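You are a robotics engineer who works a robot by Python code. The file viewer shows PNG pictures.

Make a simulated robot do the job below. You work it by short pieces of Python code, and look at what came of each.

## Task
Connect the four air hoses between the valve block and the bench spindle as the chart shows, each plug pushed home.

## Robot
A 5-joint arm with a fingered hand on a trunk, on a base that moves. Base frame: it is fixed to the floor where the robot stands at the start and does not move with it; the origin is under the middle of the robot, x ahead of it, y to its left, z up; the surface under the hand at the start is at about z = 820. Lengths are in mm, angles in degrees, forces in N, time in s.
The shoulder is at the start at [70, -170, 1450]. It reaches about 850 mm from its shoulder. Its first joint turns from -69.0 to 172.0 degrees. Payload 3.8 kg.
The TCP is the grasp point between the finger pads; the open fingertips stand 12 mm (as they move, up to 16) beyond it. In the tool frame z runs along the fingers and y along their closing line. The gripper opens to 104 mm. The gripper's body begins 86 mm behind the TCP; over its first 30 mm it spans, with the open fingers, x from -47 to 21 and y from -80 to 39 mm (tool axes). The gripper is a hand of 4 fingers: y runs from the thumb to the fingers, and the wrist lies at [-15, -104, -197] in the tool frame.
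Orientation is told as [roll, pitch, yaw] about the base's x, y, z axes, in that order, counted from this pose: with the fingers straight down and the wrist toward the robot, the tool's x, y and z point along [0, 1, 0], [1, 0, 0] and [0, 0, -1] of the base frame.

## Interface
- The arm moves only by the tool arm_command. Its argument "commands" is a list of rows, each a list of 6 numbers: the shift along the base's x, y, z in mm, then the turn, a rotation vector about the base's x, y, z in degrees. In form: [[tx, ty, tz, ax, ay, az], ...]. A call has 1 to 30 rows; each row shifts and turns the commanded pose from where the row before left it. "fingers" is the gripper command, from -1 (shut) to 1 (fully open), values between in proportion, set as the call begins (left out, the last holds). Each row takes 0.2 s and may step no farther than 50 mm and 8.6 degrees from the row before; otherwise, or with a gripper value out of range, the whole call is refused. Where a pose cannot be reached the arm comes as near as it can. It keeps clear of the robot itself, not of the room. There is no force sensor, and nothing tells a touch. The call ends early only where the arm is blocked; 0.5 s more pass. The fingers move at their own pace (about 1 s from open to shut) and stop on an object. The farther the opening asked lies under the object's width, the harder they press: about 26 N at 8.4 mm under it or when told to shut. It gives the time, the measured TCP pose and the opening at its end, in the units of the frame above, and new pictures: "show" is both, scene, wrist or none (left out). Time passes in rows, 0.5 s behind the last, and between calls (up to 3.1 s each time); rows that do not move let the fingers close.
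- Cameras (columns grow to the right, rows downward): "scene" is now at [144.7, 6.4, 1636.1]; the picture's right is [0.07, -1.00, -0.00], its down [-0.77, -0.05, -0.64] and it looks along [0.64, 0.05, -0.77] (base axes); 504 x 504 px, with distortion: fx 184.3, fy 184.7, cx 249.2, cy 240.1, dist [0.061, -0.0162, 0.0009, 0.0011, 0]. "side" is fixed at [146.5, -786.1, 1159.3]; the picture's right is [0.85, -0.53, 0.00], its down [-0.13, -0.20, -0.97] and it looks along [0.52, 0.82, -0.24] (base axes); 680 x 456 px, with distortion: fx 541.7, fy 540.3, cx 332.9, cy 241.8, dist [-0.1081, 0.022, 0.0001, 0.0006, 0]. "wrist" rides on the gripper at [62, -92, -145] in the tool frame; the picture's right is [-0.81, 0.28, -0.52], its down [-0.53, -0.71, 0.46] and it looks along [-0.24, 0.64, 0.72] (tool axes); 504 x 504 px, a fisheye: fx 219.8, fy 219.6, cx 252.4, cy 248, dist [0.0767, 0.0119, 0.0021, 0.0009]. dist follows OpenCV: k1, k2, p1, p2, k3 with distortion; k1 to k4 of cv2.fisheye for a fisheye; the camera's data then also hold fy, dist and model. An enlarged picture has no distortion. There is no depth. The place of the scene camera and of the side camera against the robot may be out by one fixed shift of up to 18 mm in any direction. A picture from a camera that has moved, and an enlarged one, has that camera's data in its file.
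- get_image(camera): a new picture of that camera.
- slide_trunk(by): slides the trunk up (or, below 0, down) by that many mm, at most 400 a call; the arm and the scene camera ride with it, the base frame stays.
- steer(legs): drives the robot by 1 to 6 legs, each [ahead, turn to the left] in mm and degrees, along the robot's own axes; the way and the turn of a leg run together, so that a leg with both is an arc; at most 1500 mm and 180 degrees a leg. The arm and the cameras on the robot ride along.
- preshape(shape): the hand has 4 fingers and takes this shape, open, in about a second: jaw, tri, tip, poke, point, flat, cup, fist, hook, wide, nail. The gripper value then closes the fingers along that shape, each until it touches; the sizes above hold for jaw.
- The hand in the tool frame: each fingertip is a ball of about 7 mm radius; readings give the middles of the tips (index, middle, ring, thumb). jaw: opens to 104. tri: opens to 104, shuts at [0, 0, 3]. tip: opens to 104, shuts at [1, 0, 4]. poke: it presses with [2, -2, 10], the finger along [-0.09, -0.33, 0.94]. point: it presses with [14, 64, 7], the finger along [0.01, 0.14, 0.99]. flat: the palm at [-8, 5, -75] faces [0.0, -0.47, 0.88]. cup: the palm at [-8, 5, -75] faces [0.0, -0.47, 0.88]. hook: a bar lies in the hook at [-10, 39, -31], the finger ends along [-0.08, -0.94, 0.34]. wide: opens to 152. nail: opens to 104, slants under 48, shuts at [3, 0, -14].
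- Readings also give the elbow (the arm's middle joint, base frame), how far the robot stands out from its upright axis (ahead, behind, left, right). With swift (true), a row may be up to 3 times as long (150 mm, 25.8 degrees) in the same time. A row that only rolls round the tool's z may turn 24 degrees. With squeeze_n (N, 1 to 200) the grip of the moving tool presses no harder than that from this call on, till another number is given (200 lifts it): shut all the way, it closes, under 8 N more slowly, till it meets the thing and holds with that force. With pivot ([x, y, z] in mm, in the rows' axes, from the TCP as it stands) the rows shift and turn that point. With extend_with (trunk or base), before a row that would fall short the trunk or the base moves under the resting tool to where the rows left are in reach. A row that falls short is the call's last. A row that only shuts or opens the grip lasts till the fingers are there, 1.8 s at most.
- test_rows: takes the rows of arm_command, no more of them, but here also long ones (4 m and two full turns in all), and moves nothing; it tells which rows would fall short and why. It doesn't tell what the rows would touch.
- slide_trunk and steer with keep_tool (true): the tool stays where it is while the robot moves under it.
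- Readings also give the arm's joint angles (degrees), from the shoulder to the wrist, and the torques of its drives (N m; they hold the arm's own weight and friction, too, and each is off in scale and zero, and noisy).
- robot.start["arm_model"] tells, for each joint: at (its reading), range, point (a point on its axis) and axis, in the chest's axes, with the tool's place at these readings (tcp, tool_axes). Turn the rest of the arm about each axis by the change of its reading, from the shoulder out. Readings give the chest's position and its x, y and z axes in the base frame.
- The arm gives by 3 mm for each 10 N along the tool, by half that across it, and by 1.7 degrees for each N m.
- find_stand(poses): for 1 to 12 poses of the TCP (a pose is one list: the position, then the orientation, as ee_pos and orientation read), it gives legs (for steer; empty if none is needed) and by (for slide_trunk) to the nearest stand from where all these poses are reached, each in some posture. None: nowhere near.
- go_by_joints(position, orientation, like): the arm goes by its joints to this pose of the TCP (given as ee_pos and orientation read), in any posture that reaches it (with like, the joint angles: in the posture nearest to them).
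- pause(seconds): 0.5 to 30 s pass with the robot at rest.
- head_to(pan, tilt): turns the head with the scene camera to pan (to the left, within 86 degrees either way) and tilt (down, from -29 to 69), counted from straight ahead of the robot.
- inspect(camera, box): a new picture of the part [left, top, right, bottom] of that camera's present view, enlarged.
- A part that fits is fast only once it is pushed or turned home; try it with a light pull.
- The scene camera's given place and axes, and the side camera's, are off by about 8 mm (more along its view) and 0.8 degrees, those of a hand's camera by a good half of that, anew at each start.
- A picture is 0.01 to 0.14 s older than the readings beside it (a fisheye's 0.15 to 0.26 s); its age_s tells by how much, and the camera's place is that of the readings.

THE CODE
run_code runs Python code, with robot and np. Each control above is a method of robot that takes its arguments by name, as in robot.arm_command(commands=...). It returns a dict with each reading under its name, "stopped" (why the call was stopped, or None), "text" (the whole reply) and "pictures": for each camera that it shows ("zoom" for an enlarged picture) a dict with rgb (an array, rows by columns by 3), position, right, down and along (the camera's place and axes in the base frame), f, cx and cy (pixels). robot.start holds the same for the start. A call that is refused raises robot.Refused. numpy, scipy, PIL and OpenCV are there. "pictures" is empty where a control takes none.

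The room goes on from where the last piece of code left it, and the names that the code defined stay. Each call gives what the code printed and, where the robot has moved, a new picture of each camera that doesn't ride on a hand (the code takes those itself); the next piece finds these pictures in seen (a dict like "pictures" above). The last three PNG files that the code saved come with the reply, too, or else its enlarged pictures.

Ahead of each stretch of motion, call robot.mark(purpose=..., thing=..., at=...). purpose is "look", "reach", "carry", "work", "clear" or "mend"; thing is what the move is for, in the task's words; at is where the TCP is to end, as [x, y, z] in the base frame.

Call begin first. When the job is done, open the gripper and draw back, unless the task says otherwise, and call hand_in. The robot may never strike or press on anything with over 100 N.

Request:
begin()

```text
The code runs in /workdir/runs/start0.
time_s: 0.0
ee_pos: [558.4, -454.5, 1152.7]
orientation: [0.0, 0.0, 0.1]
width: 103.5
shape: jaw
fingertips: [[5.9, 58.5, 2.8], [-11.2, 58.7, 3.5], [-28.8, 59.2, -0.4], [-0.2, -58.2, 2.6]]
joint angles: [-53.0, 129.4, 0.0, 86.2, 0.0, 3.8, 129.4]
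joint torques: [13.26, 8.63, -0.79, -5.22, 0.06, -0.19, 0.17]
elbow: [260.7, -434.5, 1556.9]
trunk travel left (down, up): [-903.0, 37.0]
robot x, y, heading: [1.3, 0.2, -0.1]
stands out: [634.0, 272.0, 309.0, 525.0]
chest position: [0.3, -0.1, 1450.8]
chest axes: [[1.0, 0.0, -0.0001], [0.0, 1.0, 0.0003], [0.0001, -0.0003, 1.0]]
head pan, tilt: [4.1, 50.3]
at 0 s; pictures: scene, side
```

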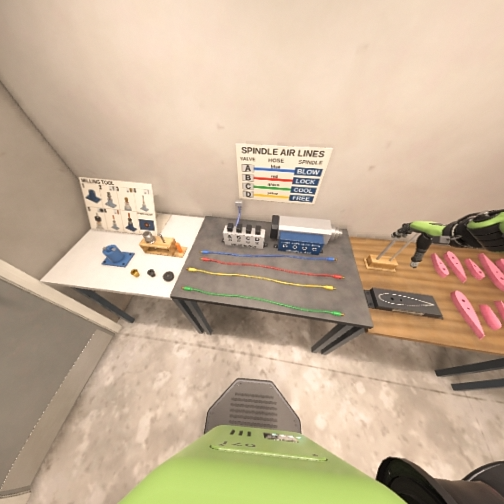

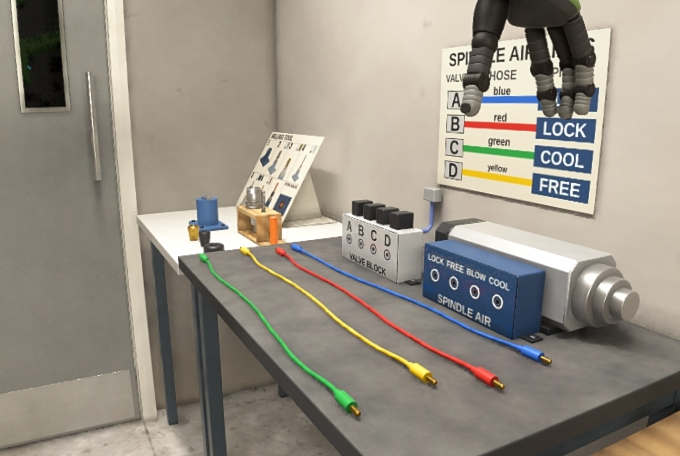

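```python
import json
print({k:(v if k!='pictures' else list(v.keys())) for k,v in robot.start.items()})
for k,v in robot.start['pictures'].items(): print(k,{a:b for a,b in v.items() if a!='rgb'})
from PIL import Image
def save(p,name): Image.fromarray(p['rgb']).save(name)
r=robot.inspect(camera='scene',box=[170,130,380,340]); z=r['pictures']['zoom']; save(z,'a.png'); print(r['text']); print({a:b for a,b in z.items() if a!='rgb'}, z['rgb'].shape)
r=robot.inspect(camera='side',box=[330,180,560,350]); z2=r['pictures']['zoom']; save(z2,'b.png'); print({a:b for a,b in z2.items() if a!='rgb'}, z2['rgb'].shape)
r=robot.get_image(camera='wrist'); w=r['pictures']['wrist']; save(w,'c.png'); print({a:b for a,b in w.items() if a!='rgb'})
```

```text
{'stopped': None, 'text': 'time_s: 0.0\nee_pos: [558.4, -454.5, 1152.7]\norientation: [0.0, 0.0, 0.1]\nwidth: 103.5\nshape: jaw\nfingertips: [[5.9, 58.5, 2.8], [-11.2, 58.7, 3.5], [-28.8, 59.2, -0.4], [-0.2, -58.2, 2.6]]\njoint angles: [-53.0, 129.4, 0.0, 86.2, 0.0, 3.8, 129.4]\njoint torques: [13.26, 8.63, -0.79, -5.22, 0.06, -0.19, 0.17]\nelbow: [260.7, -434.5, 1556.9]\ntrunk travel left (down, up): [-903.0, 37.0]\nrobot x, y, heading: [1.3, 0.2, -0.1]\nstands out: [634.0, 272.0, 309.0, 525.0]\nchest position: [0.3, -0.1, 1450.8]\nchest axes: [[1.0, 0.0, -0.0001], [0.0, 1.0, 0.0003], [0.0001, -0.0003, 1.0]]\nhead pan, tilt: [4.1, 50.3]', 'time_s': 0.0, 'ee_pos': [558.4, -454.5, 1152.7], 'orientation': [0.0, 0.0, 0.1], 'width': 103.5, 'shape': 'jaw', 'fingertips': [[5.9, 58.5, 2.8], [-11.2, 58.7, 3.5], [-28.8, 59.2, -0.4], [-0.2, -58.2, 2.6]], 'joint angles': [-53.0, 129.4, 0.0, 86.2, 0.0, 3.8, 129.4], 'joint torques': [13.26, 8.63, -0.79, -5.22, 0.06, -0.19, 0.17], 'elbow': [260.7, -434.5, 1556.9], 'trunk travel left (down, up)': [-903.0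, 37.0], 'robot x, y, heading': [1.3, 0.2, -0.1], 'stands out': [634.0, 272.0, 309.0, 525.0], 'chest position': [0.3, -0.1, 1450.8], 'chest axes': [[1.0, 0.0, -0.0001], [0.0, 1.0, 0.0003], [0.0001, -0.0003, 1.0]], 'head pan, tilt': [4.1, 50.3], 'pictures': ['scene', 'wrist', 'side'], 'arm_model': {'at': [-53.0, 129.4, 0.0, 86.19, 0.0, 3.81, 129.4], 'range': [[-66.0, 170.0], [-23.0, 147.0], [0.0, 0.0], [2.0, 144.0], [0.0, 0.0], [-115.0, 115.0], [-172.0, 172.0]], 'point': [[69.9, -100.0, 0.1], [69.9, -169.2, 0.1], [121.5, -247.9, 39.0], [259.9, -431.5, 106.2], [331.2, -459.0, 49.1], [453.5, -469.0, -99.6], [486.6, -469.0, -143.5]], 'axis': [[0.0, -1.0, 0.0003], [-0.6019, 0.0002, 0.7986], [0.0, 0.0, 0.0], [0.6171, 0.6349, 0.4649], [0.0, 0.0, 0.0], [0.6171, 0.6349, 0.4649], [0.6019, -0.0001, -0.7986]], 'slides': [False, False, False, False, False, False, False], 'tcp': [557.9, -454.0, -296.8], 'tool_axes': [[-0.0001, 1.0, -0.0003], [1.0, 0.0001, 0.0001], [0.0001, -0.0003, -1.0]]}}
scene {'position': array([ 144.7,    6.4, 1636.1]), 'right': array([ 7.160e-02, -9.974e-01, -3.000e-04]), 'down': array([-0.768 , -0.0549, -0.6381]), 'along': array([ 0.6364,  0.0459, -0.77  ]), 'f': 184.3, 'cx': 249.2, 'cy': 240.1, 'fy': 184.7, 'dist': array([ 0.061 , -0.0162,  0.0009,  0.0011,  0.    ]), 'model': 'radial', 'age_s': 0.034}
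wrist {'position': array([ 466.2, -392.7, 1297.3]), 'right': array([ 0.2737, -0.8107,  0.5176]), 'down': array([-0.7131, -0.5321, -0.4564]), 'along': array([ 0.6453, -0.2442, -0.7238]), 'f': 219.8, 'cx': 252.4, 'cy': 248.0, 'fy': 219.6, 'dist': array([0.0767, 0.0119, 0.0021, 0.0009]), 'model': 'fisheye', 'age_s': 0.206}
side {'position': array([ 146.5, -786.1, 1159.3]), 'right': array([ 0.8467, -0.5321,  0.    ]), 'down': array([-0.1261, -0.2007, -0.9715]), 'along': array([ 0.5169,  0.8226, -0.237 ]), 'f': 541.7, 'cx': 332.9, 'cy': 241.8, 'fy': 540.3, 'dist': array([-1.081e-01,  2.200e-02,  1.000e-04,  6.000e-04,  0.000e+00]), 'model': 'radial', 'age_s': 0.068}
2.45 times; it has an f, cx and cy of its own
{'position': array([ 144.7,    6.4, 1636.1]), 'right': array([ 7.160e-02, -9.974e-01, -3.000e-04]), 'down': array([-0.768 , -0.0549, -0.6381]), 'along': array([ 0.6364,  0.0459, -0.77  ]), 'f': 451.5, 'cx': 192.1, 'cy': 264.1, 'age_s': 0.034} (504, 504, 3)
{'position': array([ 146.5, -786.1, 1159.3]), 'right': array([ 0.8467, -0.5321,  0.    ]), 'down': array([-0.1261, -0.2007, -0.9715]), 'along': array([ 0.5169,  0.8226, -0.237 ]), 'f': 1416.1, 'cx': 40.2, 'cy': 165.2, 'age_s': 0.068} (455, 680, 3)
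{'position': array([ 466.2, -392.7, 1297.3]), 'right': array([ 0.2737, -0.8107,  0.5176]), 'down': array([-0.7131, -0.5321, -0.4564]), 'along': array([ 0.6453, -0.2442, -0.7238]), 'f': 219.8, 'cx': 252.4, 'cy': 248.0, 'fy': 219.6, 'dist': array([0.0767, 0.0119, 0.0021, 0.0009]), 'model': 'fisheye', 'age_s': 0.206}
at 0 s; pictures: a.png, b.png, c.png
```

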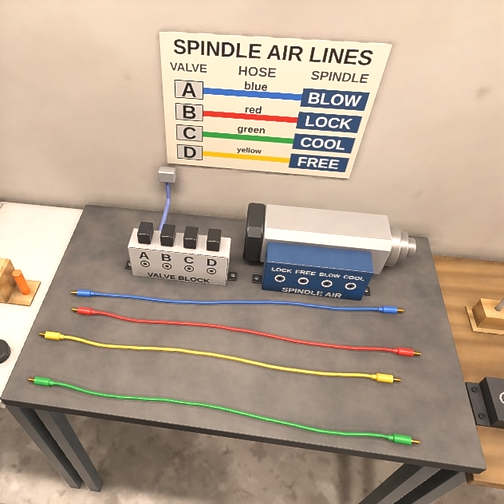

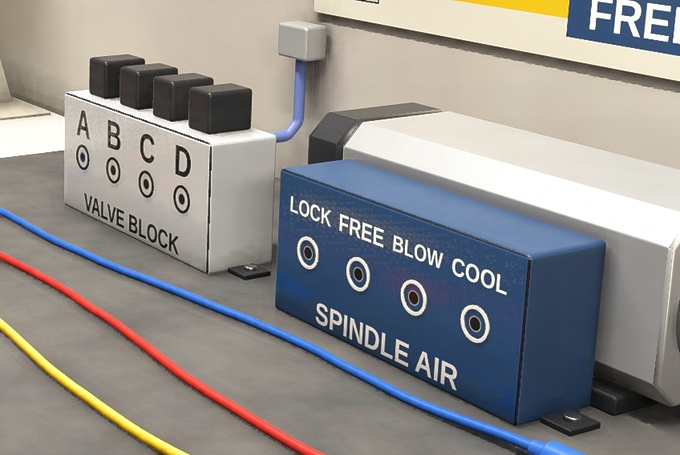

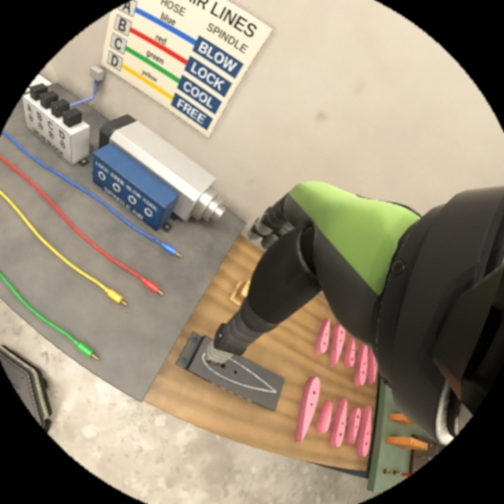

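```python
Z={}
def zoom(cam,box,name):
    r=robot.inspect(camera=cam,box=box); z=r['pictures']['zoom']; Z[name]=z; save(z,name+'.png'); print(name,r['text'],z['f'],z['cx'],z['cy'],z['rgb'].shape); return z
zoom('scene',[205,205,285,285],'s_valve');
zoom('scene',[268,205,348,285],'s_spin');
zoom('side',[335,200,435,290],'d_valve');
```

```text
s_valve 6.31 times; it has an f, cx and cy of its own 1163.8 278.4 221.4 (504, 504, 3)
s_spin 6.34 times; it has an f, cx and cy of its own 1168.8 -115.3 221.4 (504, 504, 3)
d_valve 5.03 times; it has an f, cx and cy of its own 2723.5 76.8 211.4 (455, 680, 3)
at 0 s; pictures: s_valve.png, s_spin.png, d_valve.png
```

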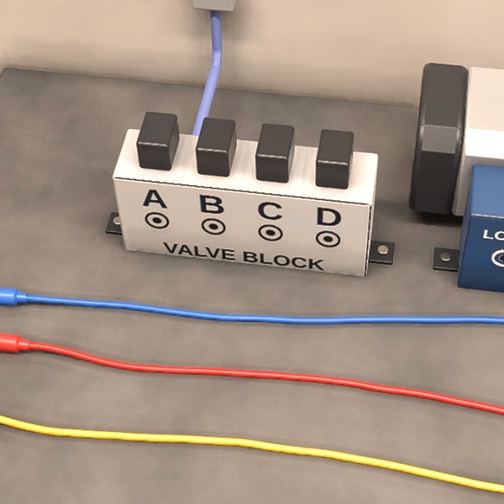

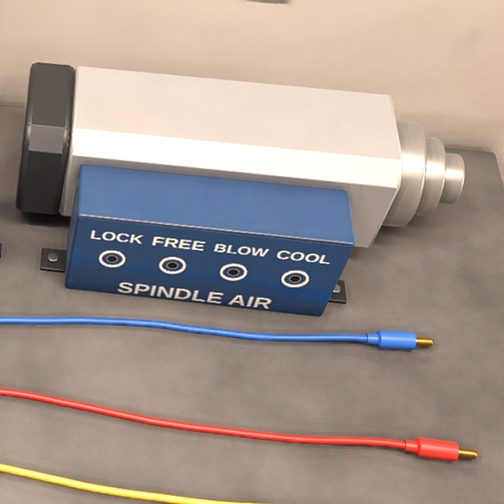

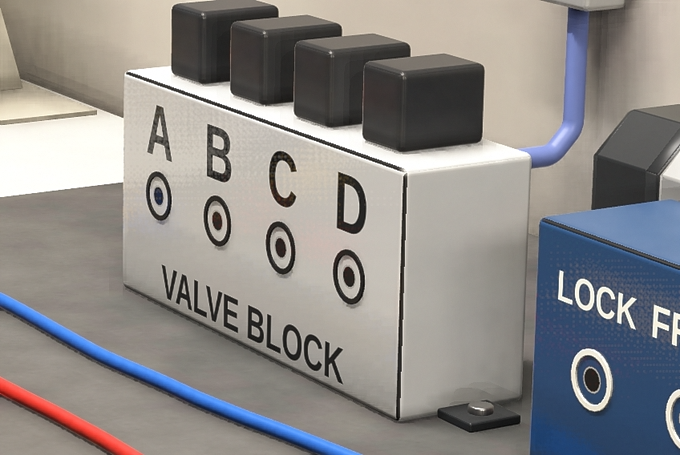

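```python
zoom('side',[415,240,535,340],'d_spin');
zoom('side',[320,340,440,430],'d_plugR1');
zoom('side',[450,330,570,410],'d_plugR2');
```

```text
d_spin 4.46 times; it has an f, cx and cy of its own 2416.3 -302.5 8.1 (455, 680, 3)
d_plugR1 4.89 times; it has an f, cx and cy of its own 2648.7 105.7 -483.3 (455, 680, 3)
d_plugR2 5.37 times; it has an f, cx and cy of its own 2908.4 -633.1 -478.7 (455, 680, 3)
at 0 s; pictures: d_spin.png, d_plugR1.png, d_plugR2.png
```

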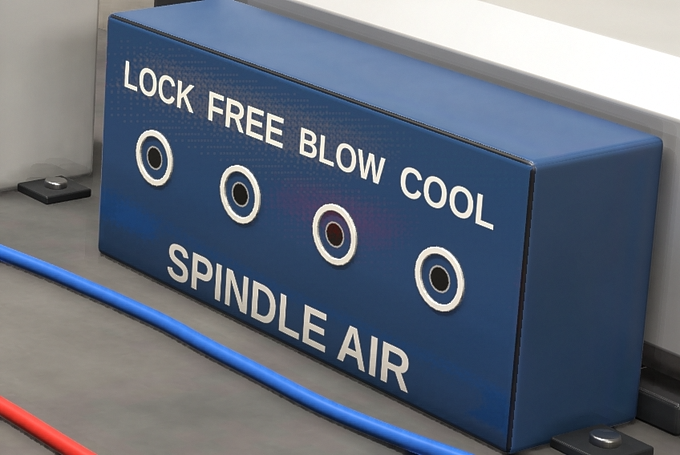

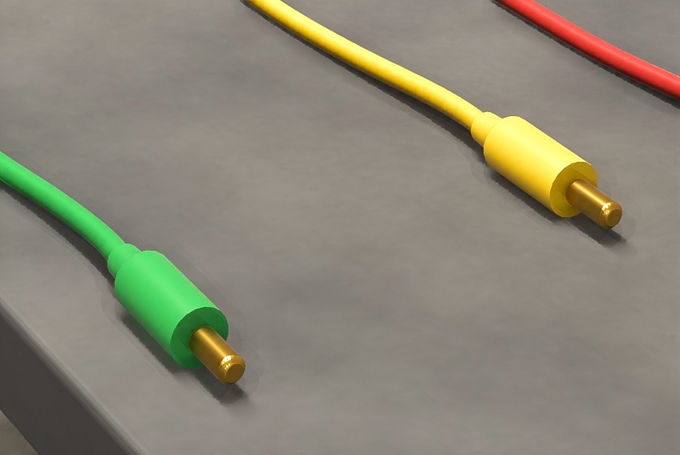

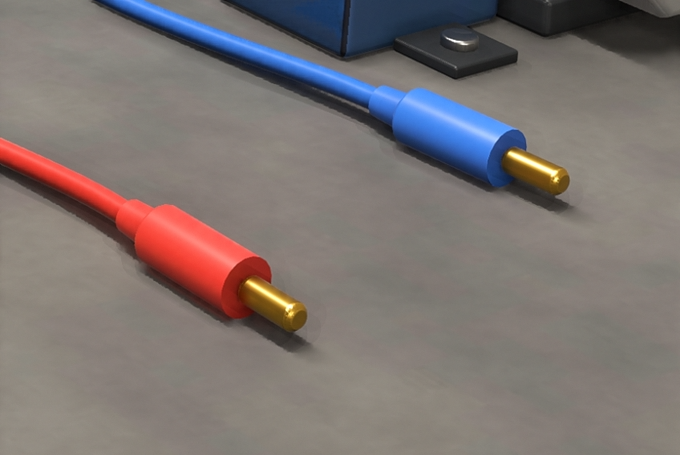

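```python
zoom('side',[190,220,310,290],'d_plugL');
zoom('scene',[165,235,235,305],'s_plugL');
zoom('scene',[290,250,360,320],'s_plugR');
```

```text
d_plugL 5.61 times; it has an f, cx and cy of its own 3038.8 808.6 152.7 (455, 680, 3)
s_plugL 7.27 times; it has an f, cx and cy of its own 1339.3 606.1 37.0 (504, 504, 3)
s_plugR 7.31 times; it has an f, cx and cy of its own 1347.8 -291.7 -70.3 (504, 504, 3)
at 0 s; pictures: d_plugL.png, s_plugL.png, s_plugR.png
```

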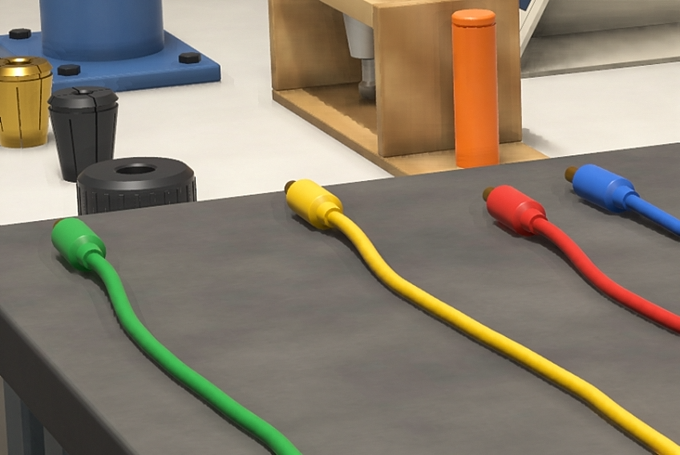

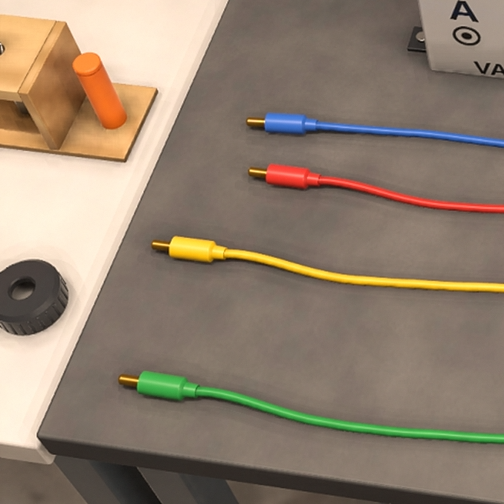

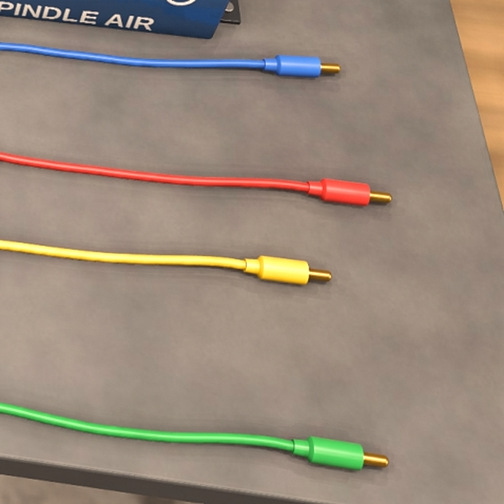

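```python
import cv2
np.set_printoptions(precision=1,suppress=True,linewidth=160)
def axes(p): 
    R=np.array([p['right'],p['down'],p['along']],float).T
    u,s,vt=np.linalg.svd(R); return u@vt
def ray(p,u,v):
    if 'dist' in p and p.get('dist') is not None:
        K=np.array([[p['f'],0,p['cx']],[0,p.get('fy',p['f']),p['cy']],[0,0,1.]])
        pt=np.array([[[u,v]]],float)
        if p['model']=='fisheye': x,y=cv2.fisheye.undistortPoints(pt,K,np.array(p['dist'],float))[0,0]
        else: x,y=cv2.undistortPoints(pt,K,np.array(p['dist'],float))[0,0]
    else: x,y=(u-p['cx'])/p['f'],(v-p['cy'])/p['f']
    d=axes(p)@np.array([x,y,1.]); return np.array(p['position'],float),d/np.linalg.norm(d)
def proj(p,X):
    X=np.atleast_2d(np.array(X,float)); c=(X-p['position'])@axes(p)
    if 'dist' in p and p.get('dist') is not None:
        K=np.array([[p['f'],0,p['cx']],[0,p.get('fy',p['f']),p['cy']],[0,0,1.]])
        if p['model']=='fisheye': return cv2.fisheye.projectPoints(c[None],np.zeros(3),np.zeros(3),K,np.array(p['dist'],float))[0][0]
        return cv2.projectPoints(c,np.zeros(3),np.zeros(3),K,np.array(p['dist'],float))[0][:,0]
    return np.c_[c[:,0]/c[:,2]*p['f']+p['cx'],c[:,1]/c[:,2]*p['f']+p['cy']]
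def tri(rays):
    A=np.zeros((3,3));b=np.zeros(3)
    for o,d in rays:
        M=np.eye(3)-np.outer(d,d);A+=M;b+=M@o
    X=np.linalg.solve(A,b); return X,[np.linalg.norm(np.cross(X-o,d)) for o,d in rays]
def onz(p,u,v,z):
    o,d=ray(p,u,v); return o+d*(z-o[2])/d[2]
obs={
'A':[('s_valve',156.5,220),('d_valve',158.5,196)],
'B':[('s_valve',213,226.5),('d_valve',217.5,221)],
'C':[('s_valve',270.5,233),('d_valve',281,248)],
'D':[('s_valve',328,239),('d_valve',349,277)],
'LOCK':[('s_spin',112,259),('d_spin',154.5,158)],
'FREE':[('s_spin',172.5,265.5),('d_spin',240,194.5)],
'BLOW':[('s_spin',233.5,272),('d_spin',335,234.5)],
'COOL':[('s_spin',295.5,278.5),('d_spin',439.5,279)],
'gR':[('s_plugR',388,462),('d_plugR1',234,370)],
'yR':[('s_plugR',331,276),('d_plugR1',612,215)],
'rR':[('s_plugR',391,198.5),('d_plugR2',296,318)],
'bR':[('s_plugR',340,69),('d_plugR2',560,181)],
'gL':[('s_plugL',119.5,380),('d_plugL',60,225)],
'yL':[('s_plugL',152.5,245),('d_plugL',292,188)],
'rL':[('s_plugL',249,172),('d_plugL',490,195)],
'bL':[('s_plugL',247,122.5),('d_plugL',572,174)],
'v_tr':[('s_valve',375,199),('d_valve',406,173)],
'v_tl':[('s_valve',113,176),('d_valve',125,72)],
'v_br':[('s_valve',367,277),('d_valve',399,420)],
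's_tr':[('s_spin',353,247),('d_spin',533,165)],
's_tl':[('s_spin',73,216),('d_spin',110,16)],
's_bl':[('s_spin',65,287),('d_spin',99,252)],
}
P0={}
for k,o in obs.items():
    X,e=tri([ray(Z[n],u,v) for n,u,v in o]); P0[k]=X; print(k,X,np.array(e))
```

```text
A [768.2 150.9 887. ] [8.3 8.3]
B [764.9 102.7 886.5] [8.4 8.4]
C [761.5  54.1 886.2] [8.3 8.3]
D [758.4   5.9 885.9] [8. 8.]
LOCK [ 748.1 -139.8  885. ] [7.7 7.7]
FREE [ 744.6 -188.5  884.9] [7.4 7.4]
BLOW [ 741.3 -237.3  884.8] [7.2 7.2]
COOL [ 737.7 -286.3  884.8] [6.8 6.8]
gR [ 436.5 -367.5  843.6] [5.5 5.5]
yR [ 551.2 -360.9  843.7] [5.7 5.7]
rR [ 609.7 -413.   843.5] [5.8 5.8]
bR [ 711.3 -403.2  843.8] [6.3 6.3]
gL [501.2 338.3 849.2] [7.2 7.2]
yL [600.5 346.  848.1] [7.9 7.9]
rL [664.9 295.2 846.9] [8.3 8.3]
bL [708.1 306.9 847. ] [8.9 8.9]
v_tr [759.3 -28.9 934.6] [5.1 5.1]
v_tl [772.4 183.3 934.9] [8.1 8.1]
v_br [756.2 -29.1 839.3] [7.8 7.8]
s_tr [ 736.6 -318.5  931.2] [7.9 7.9]
s_tl [ 754.7 -103.3  930.6] [8.9 8.9]
s_bl [ 752.2 -107.   837.5] [7.4 7.4]
at 0 s; pictures: none, as the robot has not moved
```

```python
zoom('side',[440,0,620,125],'d_hand0');
zoom('scene',[380,190,504,300],'s_hand0');
zoom('wrist',[180,170,420,410],'w_hand0');
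```

```text
d_hand0 3.32 times; it has an f, cx and cy of its own 1796.9 -340.7 847.5 (455, 680, 3)
s_hand0 4.44 times; it has an f, cx and cy of its own 818.8 -562.9 231.6 (504, 504, 3)
w_hand0 1.57 times; it has an f, cx and cy of its own 344.9 136.5 149.0 (504, 504, 3)
at 0 s; pictures: d_hand0.png, s_hand0.png, w_hand0.png
```

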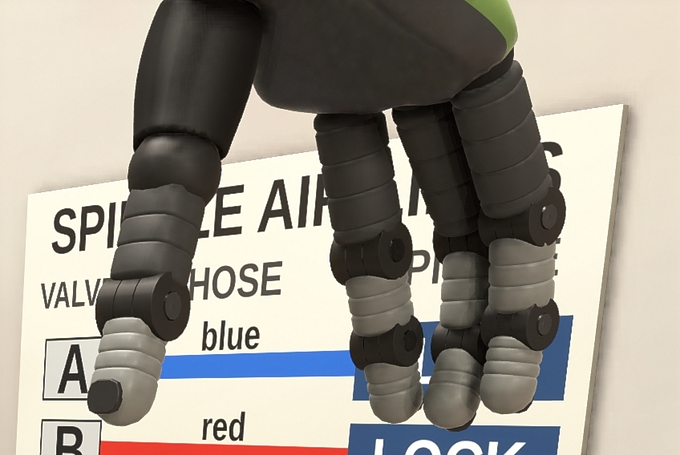

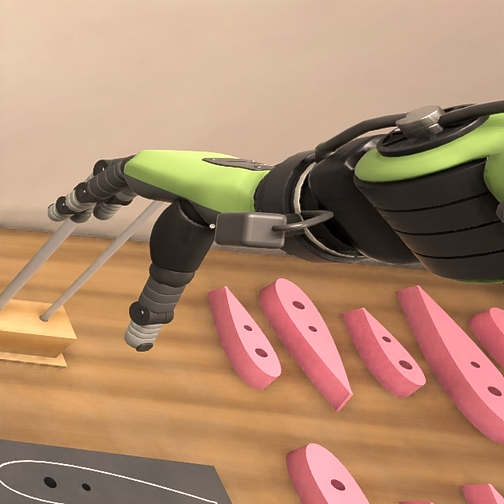

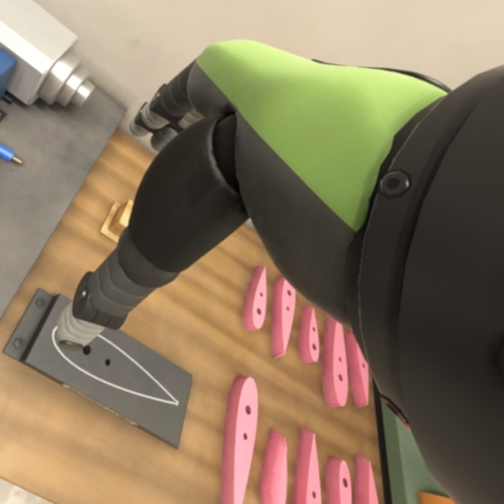

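```python
for rows in ([[0,0,-30,0,0,0]],[[0,0,-200,0,0,0]],[[30,0,0,0,0,0]],[[100,0,0,0,0,0]],[[0,30,0,0,0,0]],[[0,150,0,0,0,0]],[[0,0,0,0,0,30]],[[0,0,0,0,0,90]],[[0,0,0,0,0,-90]],[[150,70,-300,0,0,0]]):
    r=robot.test_rows(commands=rows); print(rows, {k:v for k,v in r.items() if k not in('pictures',)})
```

```text
m can't take that pose from this posture; short by 27.0 mm and 0.0 degrees; no clear posture reaches the last pose from here; with extend_with the robot looks for a place from which the rows are in reach)", 'fingertips at the last pose, as now bent (base frame)': [[616.0, -448.0, 1120.0], [617.0, -465.0, 1119.0], [617.0, -482.0, 1123.0], [499.0, -454.0, 1121.0]]}
[[0, 0, -200, 0, 0, 0]] {'stopped': None, 'text': "would fall short: row 1 (row 1: the arm can't take that pose from this posture; short by 197.0 mm and 0.0 degrees; the last pose is in reach with the trunk moved by -200.0 mm; with extend_with the robot looks for a place from which the rows are in reach)\nfingertips at the last pose, as now bent (base frame): [[616.0, -448.0, 950.0], [617.0, -465.0, 949.0], [617.0, -482.0, 953.0], [499.0, -454.0, 951.0]]", 'would fall short': "row 1 (row 1: the arm can't take that pose from this posture; short by 197.0 mm and 0.0 degrees; the last pose is in reach with the trunk moved by -200.0 mm; with extend_with the robot looks for a place from which the rows are in reach)", 'fingertips at the last pose, as now bent (base frame)': [[616.0, -448.0, 950.0], [617.0, -465.0, 949.0], [617.0, -482.0, 953.0], [499.0, -454.0, 951.0]]}
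[[30, 0, 0, 0, 0, 0]] {'stopped': None, 'text': "would fall short: row 1 (row 1: the arm can't take that pose from this posture; short by 27.0 mm and 0.0 degrees; no clear posture reaches the last pose from here; with extend_with the robot looks for a place from which the rows are in reach)\nfingertips at the last pose, as now bent (base frame): [[646.0, -448.0, 1150.0], [647.0, -465.0, 1149.0], [647.0, -482.0, 1153.0], [529.0, -454.0, 1151.0]]", 'would fall short': "row 1 (row 1: the arm can't take that pose from this posture; short by 27.0 mm and 0.0 degrees; no clear posture reaches the last pose from here; with extend_with the robot looks for a place from which the rows are in reach)", 'fingertips at the last pose, as now bent (base frame)': [[646.0, -448.0, 1150.0], [647.0, -465.0, 1149.0], [647.0, -482.0, 1153.0], [529.0, -454.0, 1151.0]]}
[[100, 0, 0, 0, 0, 0]] {'stopped': None, 'text': "would fall short: row 1 (row 1: the arm can't take that pose from this posture; short by 98.0 mm and 0.0 degrees; the last pose is in reach with the trunk moved by -150.0 mm; with extend_with the robot looks for a place from which the rows are in reach)\nfingertips at the last pose, as now bent (base frame): [[716.0, -448.0, 1150.0], [717.0, -465.0, 1149.0], [717.0, -482.0, 1153.0], [599.0, -454.0, 1151.0]]", 'would fall short': "row 1 (row 1: the arm can't take that pose from this posture; short by 98.0 mm and 0.0 degrees; the last pose is in reach with the trunk moved by -150.0 mm; with extend_with the robot looks for a place from which the rows are in reach)", 'fingertips at the last pose, as now bent (base frame)': [[716.0, -448.0, 1150.0], [717.0, -465.0, 1149.0], [717.0, -482.0, 1153.0], [599.0, -454.0, 1151.0]]}
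[[0, 30, 0, 0, 0, 0]] {'stopped': None, 'text': 'every row is in reach\nfingertips at the last pose, as now bent (base frame): [[616.0, -418.0, 1150.0], [617.0, -435.0, 1149.0], [617.0, -452.0, 1153.0], [499.0, -424.0, 1151.0]]', 'every row is in reach': '', 'fingertips at the last pose, as now bent (base frame)': [[616.0, -418.0, 1150.0], [617.0, -435.0, 1149.0], [617.0, -452.0, 1153.0], [499.0, -424.0, 1151.0]]}
[[0, 150, 0, 0, 0, 0]] {'stopped': None, 'text': 'would fall short: row 1 (row 1: joint 2 at its end (1 is at the shoulder); short by 10.0 mm and 0.0 degrees; no clear posture reaches the last pose from here; it does with the tool turned by [-21.0, -21.0, 0.0] degrees about the base axes; with extend_with the robot looks for a place from which the rows are in reach)\nfingertips at the last pose, as now bent (base frame): [[616.0, -298.0, 1150.0], [617.0, -315.0, 1149.0], [617.0, -332.0, 1153.0], [499.0, -304.0, 1151.0]]', 'would fall short': 'row 1 (row 1: joint 2 at its end (1 is at the shoulder); short by 10.0 mm and 0.0 degrees; no clear posture reaches the last pose from here; it does with the tool turned by [-21.0, -21.0, 0.0] degrees about the base axes; with extend_with the robot looks for a place from which the rows are in reach)', 'fingertips at the last pose, as now bent (base frame)': [[616.0, -298.0, 1150.0], [617.0, -315.0, 1149.0], [617.0, -332.0, 1153.0], [499.0, -304.0, 1151.0]]}
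[[0, 0, 0, 0, 0, 30]] {'stopped': None, 'text': "would fall short: row 1 (row 1: the arm can't take that pose from this posture; short by 1.0 mm and 29.0 degrees; no clear posture reaches the last pose from here; it does with the tool turned by [-14.0, 4.0, 0.0] degrees about the base axes; with extend_with the robot looks for a place from which the rows are in reach)\nfingertips at the last pose, as now bent (base frame): [[605.0, -420.0, 1150.0], [615.0, -434.0, 1149.0], [623.0, -449.0, 1153.0], [507.0, -484.0, 1151.0]]", 'would fall short': "row 1 (row 1: the arm can't take that pose from this posture; short by 1.0 mm and 29.0 degrees; no clear posture reaches the last pose from here; it does with the tool turned by [-14.0, 4.0, 0.0] degrees about the base axes; with extend_with the robot looks for a place from which the rows are in reach)", 'fingertips at the last pose, as now bent (base frame)': [[605.0, -420.0, 1150.0], [615.0, -434.0, 1149.0], [623.0, -449.0, 1153.0], [507.0, -484.0, 1151.0]]}
[[0, 0, 0, 0, 0, 90]] {'stopped': None, 'text': "would fall short: row 1 (row 1: the arm can't take that pose from this posture; short by 1.0 mm and 89.0 degrees; no clear posture reaches the last pose from here; with extend_with the robot looks for a place from which the rows are in reach)\nfingertips at the last pose, as now bent (base frame): [[552.0, -396.0, 1150.0], [569.0, -395.0, 1149.0], [586.0, -395.0, 1153.0], [558.0, -513.0, 1151.0]]", 'would fall short': "row 1 (row 1: the arm can't take that pose from this posture; short by 1.0 mm and 89.0 degrees; no clear posture reaches the last pose from here; with extend_with the robot looks for a place from which the rows are in reach)", 'fingertips at the last pose, as now bent (base frame)': [[552.0, -396.0, 1150.0], [569.0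, -395.0, 1149.0], [586.0, -395.0, 1153.0], [558.0, -513.0, 1151.0]]}
[[0, 0, 0, 0, 0, -90]] {'stopped': None, 'text': "would fall short: row 1 (row 1: the arm can't take that pose from this posture; short by 1.0 mm and 89.0 degrees; no clear posture reaches the last pose from here; with extend_with the robot looks for a place from which the rows are in reach)\nfingertips at the last pose, as now bent (base frame): [[564.0, -512.0, 1150.0], [547.0, -513.0, 1149.0], [530.0, -513.0, 1153.0], [558.0, -395.0, 1151.0]]", 'would fall short': "row 1 (row 1: the arm can't take that pose from this posture; short by 1.0 mm and 89.0 degrees; no clear posture reaches the last pose from here; with extend_with the robot looks for a place from which the rows are in reach)", 'fingertips at the last pose, as now bent (base frame)': [[564.0, -512.0, 1150.0], [547.0, -513.0, 1149.0], [530.0, -513.0, 1153.0], [558.0, -395.0, 1151.0]]}
[[150, 70, -300, 0, 0, 0]] {'stopped': None, 'text': "would fall short: row 1 (row 1: the arm can't take that pose from this posture; short by 342.0 mm and 0.0 degrees; no clear posture reaches the last pose from here; with extend_with the robot looks for a place from which the rows are in reach)\nfingertips at the last pose, as now bent (base frame): [[766.0, -378.0, 850.0], [767.0, -395.0, 849.0], [767.0, -412.0, 853.0], [649.0, -384.0, 851.0]]", 'would fall short': "row 1 (row 1: the arm can't take that pose from this posture; short by 342.0 mm and 0.0 degrees; no clear posture reaches the last pose from here; with extend_with the robot looks for a place from which the rows are in reach)", 'fingertips at the last pose, as now bent (base frame)': [[766.0, -378.0, 850.0], [767.0, -395.0, 849.0], [767.0, -412.0, 853.0], [649.0, -384.0, 851.0]]}
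at 0 s; pictures: scene, side
```

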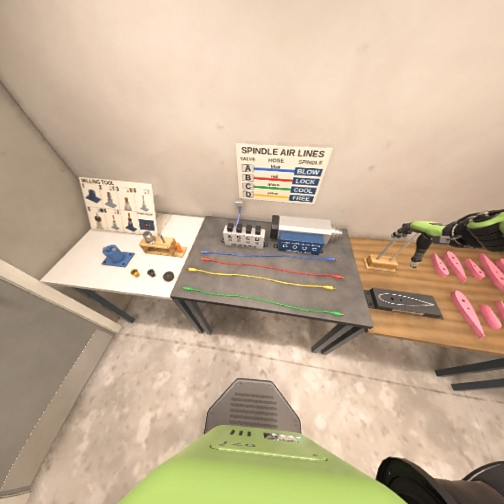

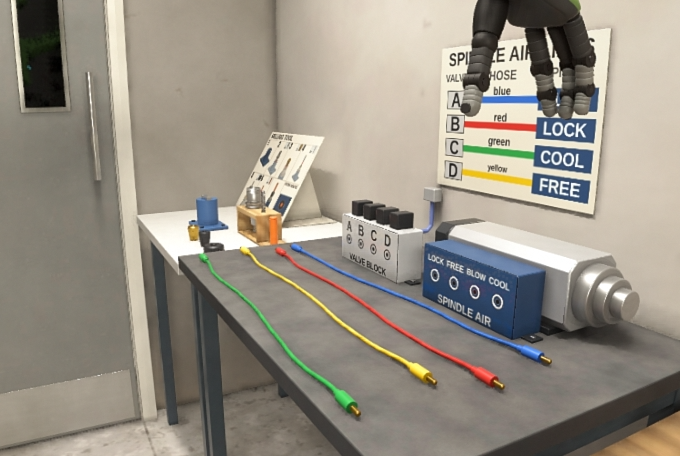

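```python
from scipy.spatial.transform import Rotation as Rot
from scipy.optimize import least_squares
AM=robot.start['arm_model']
IDX=[0,1,3,5,6]
Q0=np.array(AM['at'])[IDX]; PT=np.array(AM['point'])[IDX]; AX=np.array(AM['axis'])[IDX]; AX/=np.linalg.norm(AX,axis=1)[:,None]
RNG=np.array(AM['range'])[IDX]
def ortho(R):
    u,s,vt=np.linalg.svd(R); return u@vt
T0=np.array(AM['tcp']); R0t=ortho(np.array(AM['tool_axes']).T)
RD=np.array([[0,1,0],[1,0,0],[0,0,-1.]]).T
def rodr(a,deg):
    t=np.radians(deg);K=np.array([[0,-a[2],a[1]],[a[2],0,-a[0]],[-a[1],a[0],0]]);return np.eye(3)+np.sin(t)*K+(1-np.cos(t))*K@K
def Rx(d): return rodr([1,0,0],d)
def Ry(d): return rodr([0,1,0],d)
def Rz(d): return rodr([0,0,1],d)
def fk_chest(q,full=False):
    R=np.eye(3);t=np.zeros(3);pts=[]
    for i in range(5):
        pts.append(R@PT[i]+t)
        Ri=rodr(AX[i],q[i]-Q0[i]); t=t+R@(PT[i]-Ri@PT[i]); R=R@Ri
    if full: return R@T0+t,R@R0t,pts
    return R@T0+t,R@R0t
def fk(q,st,full=False):  # st = x,y,heading,chest z
    B=Rz(st[2]);o=np.array([st[0],st[1],st[3]])
    r=fk_chest(q,full)
    if full: return B@r[0]+o,B@r[1],[B@p+o for p in r[2]]
    return B@r[0]+o,B@r[1]
def rpy2R(o): return Rz(o[2])@Ry(o[1])@Rx(o[0])@RD
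def R2rpy(R): return Rot.from_matrix(R@RD.T).as_euler('xyz',degrees=True)
def rv(R): return Rot.from_matrix(R).as_rotvec(degrees=True)
p0=np.array(robot.start['ee_pos']);Rs=rpy2R(robot.start['orientation'])
ST0=np.array([0.3,-0.1,0,1450.8])
print(fk(Q0,ST0))
pa,Ra=fk(Q0,ST0)
rng=np.random.default_rng(0)
for dq in ([5,0,0,0,0],[0,-5,0,0,0],[0,0,5,0,0],[0,0,0,5,0],[0,0,0,0,-5],[20,0,0,0,0],[0,-20,0,0,0],[0,0,20,0,0],[0,0,0,20,0],[0,0,0,0,-20]):
    n=1 if max(np.abs(dq))<6 else 10
    rows=[];pp,Rp=pa,Ra
    for i in range(1,n+1):
        p,R=fk(Q0+np.array(dq)*i/n,ST0); rows.append([*map(float,p-pp),*map(float,rv(R@Rp.T))]);pp,Rp=p,R
    r=robot.test_rows(commands=rows); print(dq,r['text'].split('\n')[0][:200])
for d in (2,4,6,8,12,16,20):
    print(d,robot.test_rows(commands=[[0,0,-d,0,0,0]])['text'].split('\n')[0][:120])
print(robot.test_rows(commands=[[0,0,-2,0,0,0]]*20)['text'].split('\n')[0][:220])
```

```text
(array([ 558.2, -454.1, 1154. ]), array([[-0.,  1.,  0.],
       [ 1.,  0., -0.],
       [-0.,  0., -1.]]))
[5, 0, 0, 0, 0] every row is in reach
[0, -5, 0, 0, 0] every row is in reach
[0, 0, 5, 0, 0] every row is in reach
[0, 0, 0, 5, 0] every row is in reach
[0, 0, 0, 0, -5] every row is in reach
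[20, 0, 0, 0, 0] every row is in reach
[0, -20, 0, 0, 0] every row is in reach
[0, 0, 20, 0, 0] every row is in reach
[0, 0, 0, 20, 0] every row is in reach
[0, 0, 0, 0, -20] every row is in reach
2 every row is in reach
4 every row is in reach
6 every row is in reach
8 would fall short: row 1 (row 1: the arm can't take that pose from this posture; short by 6.0 mm and 0.0 degrees; the las
12 would fall short: row 1 (row 1: the arm can't take that pose from this posture; short by 10.0 mm and 0.0 degrees; no cle
16 would fall short: row 1 (row 1: the arm can't take that pose from this posture; short by 14.0 mm and 0.0 degrees; no cle
20 would fall short: row 1 (row 1: the arm can't take that pose from this posture; short by 17.0 mm and 0.0 degrees; no cle
would fall short: row 4, 7, 11, 15, 19 (row 4: the arm can't take that pose from this posture; short by 4.0 mm and 0.0 degrees; no clear posture reaches the last pose from here; with extend_with the robot looks for a pla
at 0 s; pictures: scene, side
```

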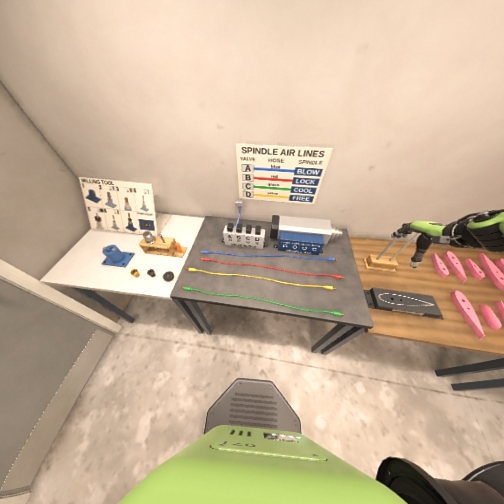

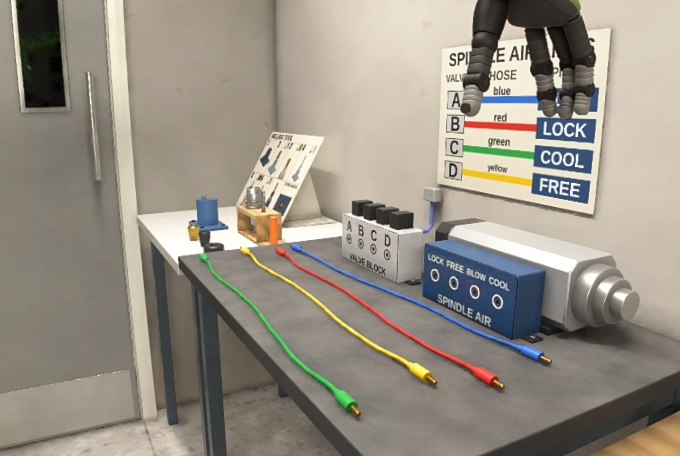

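```python
zoom('wrist',[15,70,115,170],'w0_valve');
zoom('wrist',[85,135,185,235],'w0_spin');
zoom('wrist',[65,235,195,365],'w0_plugs');
```

```text
w0_valve 1.32 times; it has an f, cx and cy of its own 290.4 622.6 622.6 (504, 504, 3)
w0_spin 3.51 times; it has an f, cx and cy of its own 771.2 746.5 527.4 (504, 504, 3)
w0_plugs 2.61 times; it has an f, cx and cy of its own 573.9 656.4 67.5 (504, 504, 3)
at 0 s; pictures: w0_valve.png, w0_spin.png, w0_plugs.png
```

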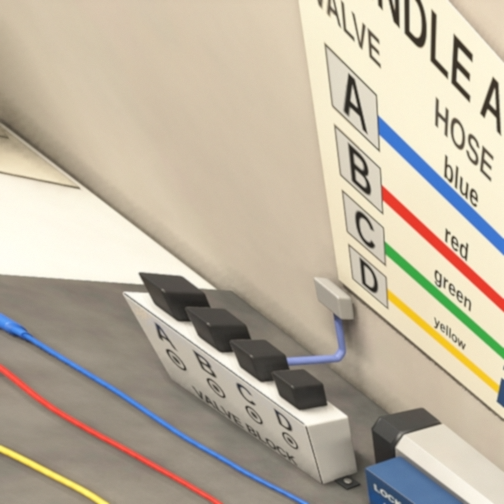

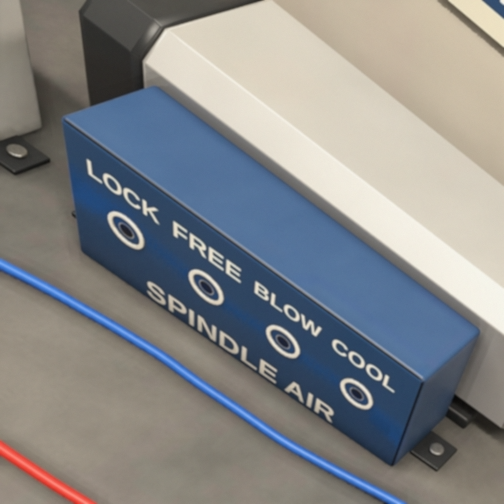

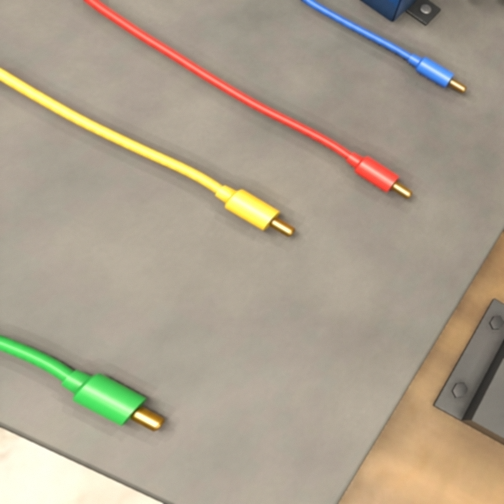

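```python
def camof(name): return {'s':'scene','d':'side','w':'wrist'}[name[0]]
for k,o in {'A':('w0_valve',176.5,360),'B':('w0_valve',215.5,387.5),'C':('w0_valve',254,414.5),'D':('w0_valve',290,439.5),
 'LOCK':('w0_spin',125.5,230),'FREE':('w0_spin',206,287),'BLOW':('w0_spin',282.5,341.5),'COOL':('w0_spin',356.5,393.5),
 'gR':('w0_plugs',163,423),'yR':('w0_plugs',293,232),'rR':('w0_plugs',410,195),'bR':('w0_plugs',465,90.5),
 's_tr':('w0_spin',422,381),'s_tl':('w0_spin',64,121)}.items(): obs[k].append(o)
obs.pop('v_tr');
obs['scr1']=[('s_valve',384,250),('d_valve',480.5,407.5),('w0_spin',17,152)]
obs['scr2']=[('s_spin',336,288.5),('d_spin',604,437),('w0_spin',436.5,449.5)]
ft=np.array(robot.start['fingertips'])@Rs.T+p0
known=[(ft[3],'d_hand0',122,394,3),(ft[0],'d_hand0',395,396,3),(ft[1],'d_hand0',451,402,3),(ft[2],'d_hand0',510,387,3),
       (ft[3],'s_hand0',139,337,3),(ft[0],'s_hand0',58,211,3),(ft[3],'w_hand0',74,331,3),(ft[0],'w_hand0',139,127,3)]
CAL={'scene':np.zeros(6),'side':np.zeros(6),'wrist':np.zeros(6)}
def corr(p,c):
    R=axes(p); q=dict(p); q['position']=np.array(p['position'])+R@c[:3]
    R2=R@Rot.from_rotvec(c[3:],degrees=True).as_matrix(); q['right'],q['down'],q['along']=R2.T; return q
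def C(name,cal=None): return corr(Z[name],(cal or CAL)[camof(name)])
def ba(obs,known,verbose=True):
    ks=list(obs); X0=np.array([tri([ray(C(n),u,v) for n,u,v in obs[k]])[0] for k in ks])
    cams=['scene','side','wrist']
    def res(x):
        cal={c:x[6*i:6*i+6] for i,c in enumerate(cams)}; X=x[18:].reshape(-1,3); r=[]
        cc={}
        def g(n):
            if n not in cc: cc[n]=C(n,cal)
            return cc[n]
        for k,Xk in zip(ks,X):
            for n,u,v in obs[k]:
                s=0.7 if k.isupper() or k.startswith('scr') else 2.5
                r+=list((proj(g(n),Xk)[0]-[u,v])/s)
        for Xk,n,u,v,s in known: r+=list((proj(g(n),Xk)[0]-[u,v])/s)
        r+=list(cal['scene']/[9,9,11,.6,.6,.6])+list(cal['side']/[9,9,11,.6,.6,.6])+list(cal['wrist']/[3,3,4,.35,.35,.35])
        D=dict(zip(ks,X))
        zs=np.array([D[k][2] for k in ['A','B','C','D']]); r+=list((zs-zs.mean())/0.2)
        zs=np.array([D[k][2] for k in ['LOCK','FREE','BLOW','COOL']]); r+=list((zs-zs.mean())/0.2)
        zs=np.array([D[k][2] for k in ['gR','yR','rR','bR','gL','yL','rL','bL']]); r+=list((zs-zs.mean())/0.7)
        return np.array(r)
    s=least_squares(res,np.r_[np.concatenate([CAL[c] for c in cams]),X0.ravel()])
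    cov=np.linalg.inv(s.jac.T@s.jac); sd=np.sqrt(np.diag(cov))
    for i,c in enumerate(cams):
        CAL[c]=s.x[6*i:6*i+6]
        if verbose: print(c,np.round(CAL[c],2).tolist(),sd[6*i:6*i+6])
    print('rms',np.sqrt(np.mean(s.fun**2)),'max',np.abs(s.fun).max())
    return dict(zip(ks,s.x[18:].reshape(-1,3))),dict(zip(ks,sd[18:].reshape(-1,3)))
L,Lsd=ba(obs,known)
for k in L: print(k,L[k],Lsd[k])
for Xk,n,u,v,s in known: print(n,proj(C(n),Xk)[0]-[u,v])
```

```text
scene [-0.56, -8.8, 4.71, 0.75, -0.33, 0.53] [5.  3.9 5.2 0.2 0.3 0.2]
side [5.93, 9.87, 9.36, -0.14, 0.24, -0.1] [2.2 1.6 3.5 0.1 0.2 0.2]
wrist [8.09, 1.74, 2.46, -0.23, 0.02, -0.26] [1.  1.3 1.6 0.2 0.2 0.2]
rms 0.45133342747088817 max 2.6968598325573
A [799.5 165.8 871.7] [3.3 5.2 2.2]
B [795.6 116.3 871.7] [3.1 4.8 2.2]
C [791.4  66.2 871.7] [2.9 4.4 2.2]
D [787.5  16.9 871.7] [2.7 4.  2.2]
LOCK [ 775.1 -132.2  871.6] [2.3 3.  2.1]
FREE [ 770.9 -181.9  871.6] [2.2 2.6 2.1]
BLOW [ 767.  -231.5  871.6] [2.1 2.3 2.1]
COOL [ 763.  -281.2  871.7] [2.  2.  2.1]
gR [ 455.7 -363.1  828.9] [1.5 1.4 2.4]
yR [ 572.5 -356.4  829.1] [1.5 1.5 2.4]
rR [ 632.  -409.2  829.1] [1.7 1.3 2.4]
bR [ 736.2 -399.4  829.4] [2.3 1.5 2.4]
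gL [528.6 361.  829.2] [3.7 6.7 2.5]
yL [630.7 368.7 829.1] [3.9 6.9 2.5]
rL [696.  315.5 829. ] [3.8 6.5 2.5]
bL [741.  328.  829.1] [4.  6.7 2.5]
v_tl [803.7 199.1 920.6] [3.8 5.8 2.3]
v_br [785.3 -18.8 824. ] [3.3 4.3 2.8]
s_tr [ 761.3 -314.7  919.9] [2.3 2.  2. ]
s_tl [780.7 -97.9 918.4] [2.7 3.4 2.2]
s_bl [780.1 -98.3 822.6] [3.1 3.7 2.8]
scr1 [812.8 -33.4 828.3] [2.8 3.8 2.5]
scr2 [ 788.2 -330.6  828.4] [2.2 1.8 2.4]
d_hand0 [0.5 1.1]
d_hand0 [0.7 2. ]
d_hand0 [-1.5 -1.5]
d_hand0 [ 0.6 -1.4]
s_hand0 [1.2 1. ]
s_hand0 [1.8 2. ]
w_hand0 [ 1.5 -2.7]
w_hand0 [0.8 1. ]
at 0 s; pictures: none, as the robot has not moved
```

```python
Z['s_full0']=robot.start['pictures']['scene']; Z['d_full0']=robot.start['pictures']['side']
s=C('s_full0')
for nm,(u,v) in dict(fl=(171,296),fr=(372,328),bl=(206,217),br=(347,231),white_fl=(42,277),wood_fl=(370,335),wood_fr=(503,352)).items(): print(nm,onz(s,u,v,821))
for nm,(u,v) in dict(legL=(203,333),legR=(316,352),legR2=(327,353),legW=(131,321),woodleg=(440,375)).items(): print(nm,onz(s,u,v,0))
for z in (100,200,300):
    print(z,[onz(s,u,v,z) for u,v in ((237,378),(272,381),(207,411),(299,418))])
zoom('scene',[150,290,380,504],'s_base');
# plug axes
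for k,(n,a,b) in dict(gL=('s_plugL',(119.5,380),(197,391)),yL=('s_plugL',(152.5,245),(225,253.5)),rL=('s_plugL',(249,172),(320,180)),bL=('s_plugL',(247,122.5),(316,126)),
   gR=('s_plugR',(388,462),(294,446.5)),yR=('s_plugR',(331,276),(246,265)),rR=('s_plugR',(391,198.5),(309,187.5)),bR=('s_plugR',(340,69),(265,64.5))).items():
    t=onz(C(n),*a,829);r=onz(C(n),*b,829);d=t-r;print(k,t,r,np.linalg.norm(d).round(1),np.degrees(np.arctan2(d[1],d[0])).round(1))
```

```text
fl [490.6 400.1 821. ]
fr [ 415.3 -460.2  821. ]
bl [1027.8  358.3  821. ]
br [ 952.8 -510.   821. ]
white_fl [ 555.6 1051.9  821. ]
wood_fl [ 388.5 -443.1  821. ]
wood_fr [ 369.8 -896.3  821. ]
legL [539.4 426.9   0. ]
legR [ 471.2 -457.5    0. ]
legR2 [ 471.7 -537.7    0. ]
legW [ 600. 1050.   -0.]
woodleg [  407.8 -1274.4     0. ]
100 [array([267.3, 113.2, 100. ]), array([ 268.2, -116.3,  100. ]), array([103.4, 275.8, 100. ]), array([ 112.8, -270.6,  100. ])]
200 [array([260. , 106.3, 200. ]), array([ 260.8, -108.3,  200. ]), array([106.7, 258.4, 200. ]), array([ 115.5, -252.5,  200. ])]
300 [array([252.6,  99.4, 300. ]), array([ 253.4, -100.2,  300. ]), array([110. , 240.9, 300. ]), array([ 118.2, -234.4,  300. ])]
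s_base 2.25 times; it has an f, cx and cy of its own 414.1 218.9 -81.5 (504, 504, 3)
gL [528.1 360.9 829. ] [523.7 308.1 829. ] 53.0 85.2
yL [630.2 368.8 829. ] [626.6 315.9 829. ] 53.0 86.0
rL [695.7 315.8 829. ] [691.9 262.2 829. ] 53.7 85.9
bL [740.2 328.2 829. ] [740.1 275.3 829. ] 52.9 89.9
gR [ 455.1 -363.   829. ] [ 460.7 -310.1  829. ] 53.2 -96.1
yR [ 572.6 -356.7  829. ] [ 576.9 -303.8  829. ] 53.1 -94.7
rR [ 632.  -409.4  829. ] [ 637.  -356.7  829. ] 53.0 -95.5
bR [ 736.3 -400.   829. ] [ 737.  -347.1  829. ] 52.9 -90.8
at 0 s; pictures: s_base.png
```

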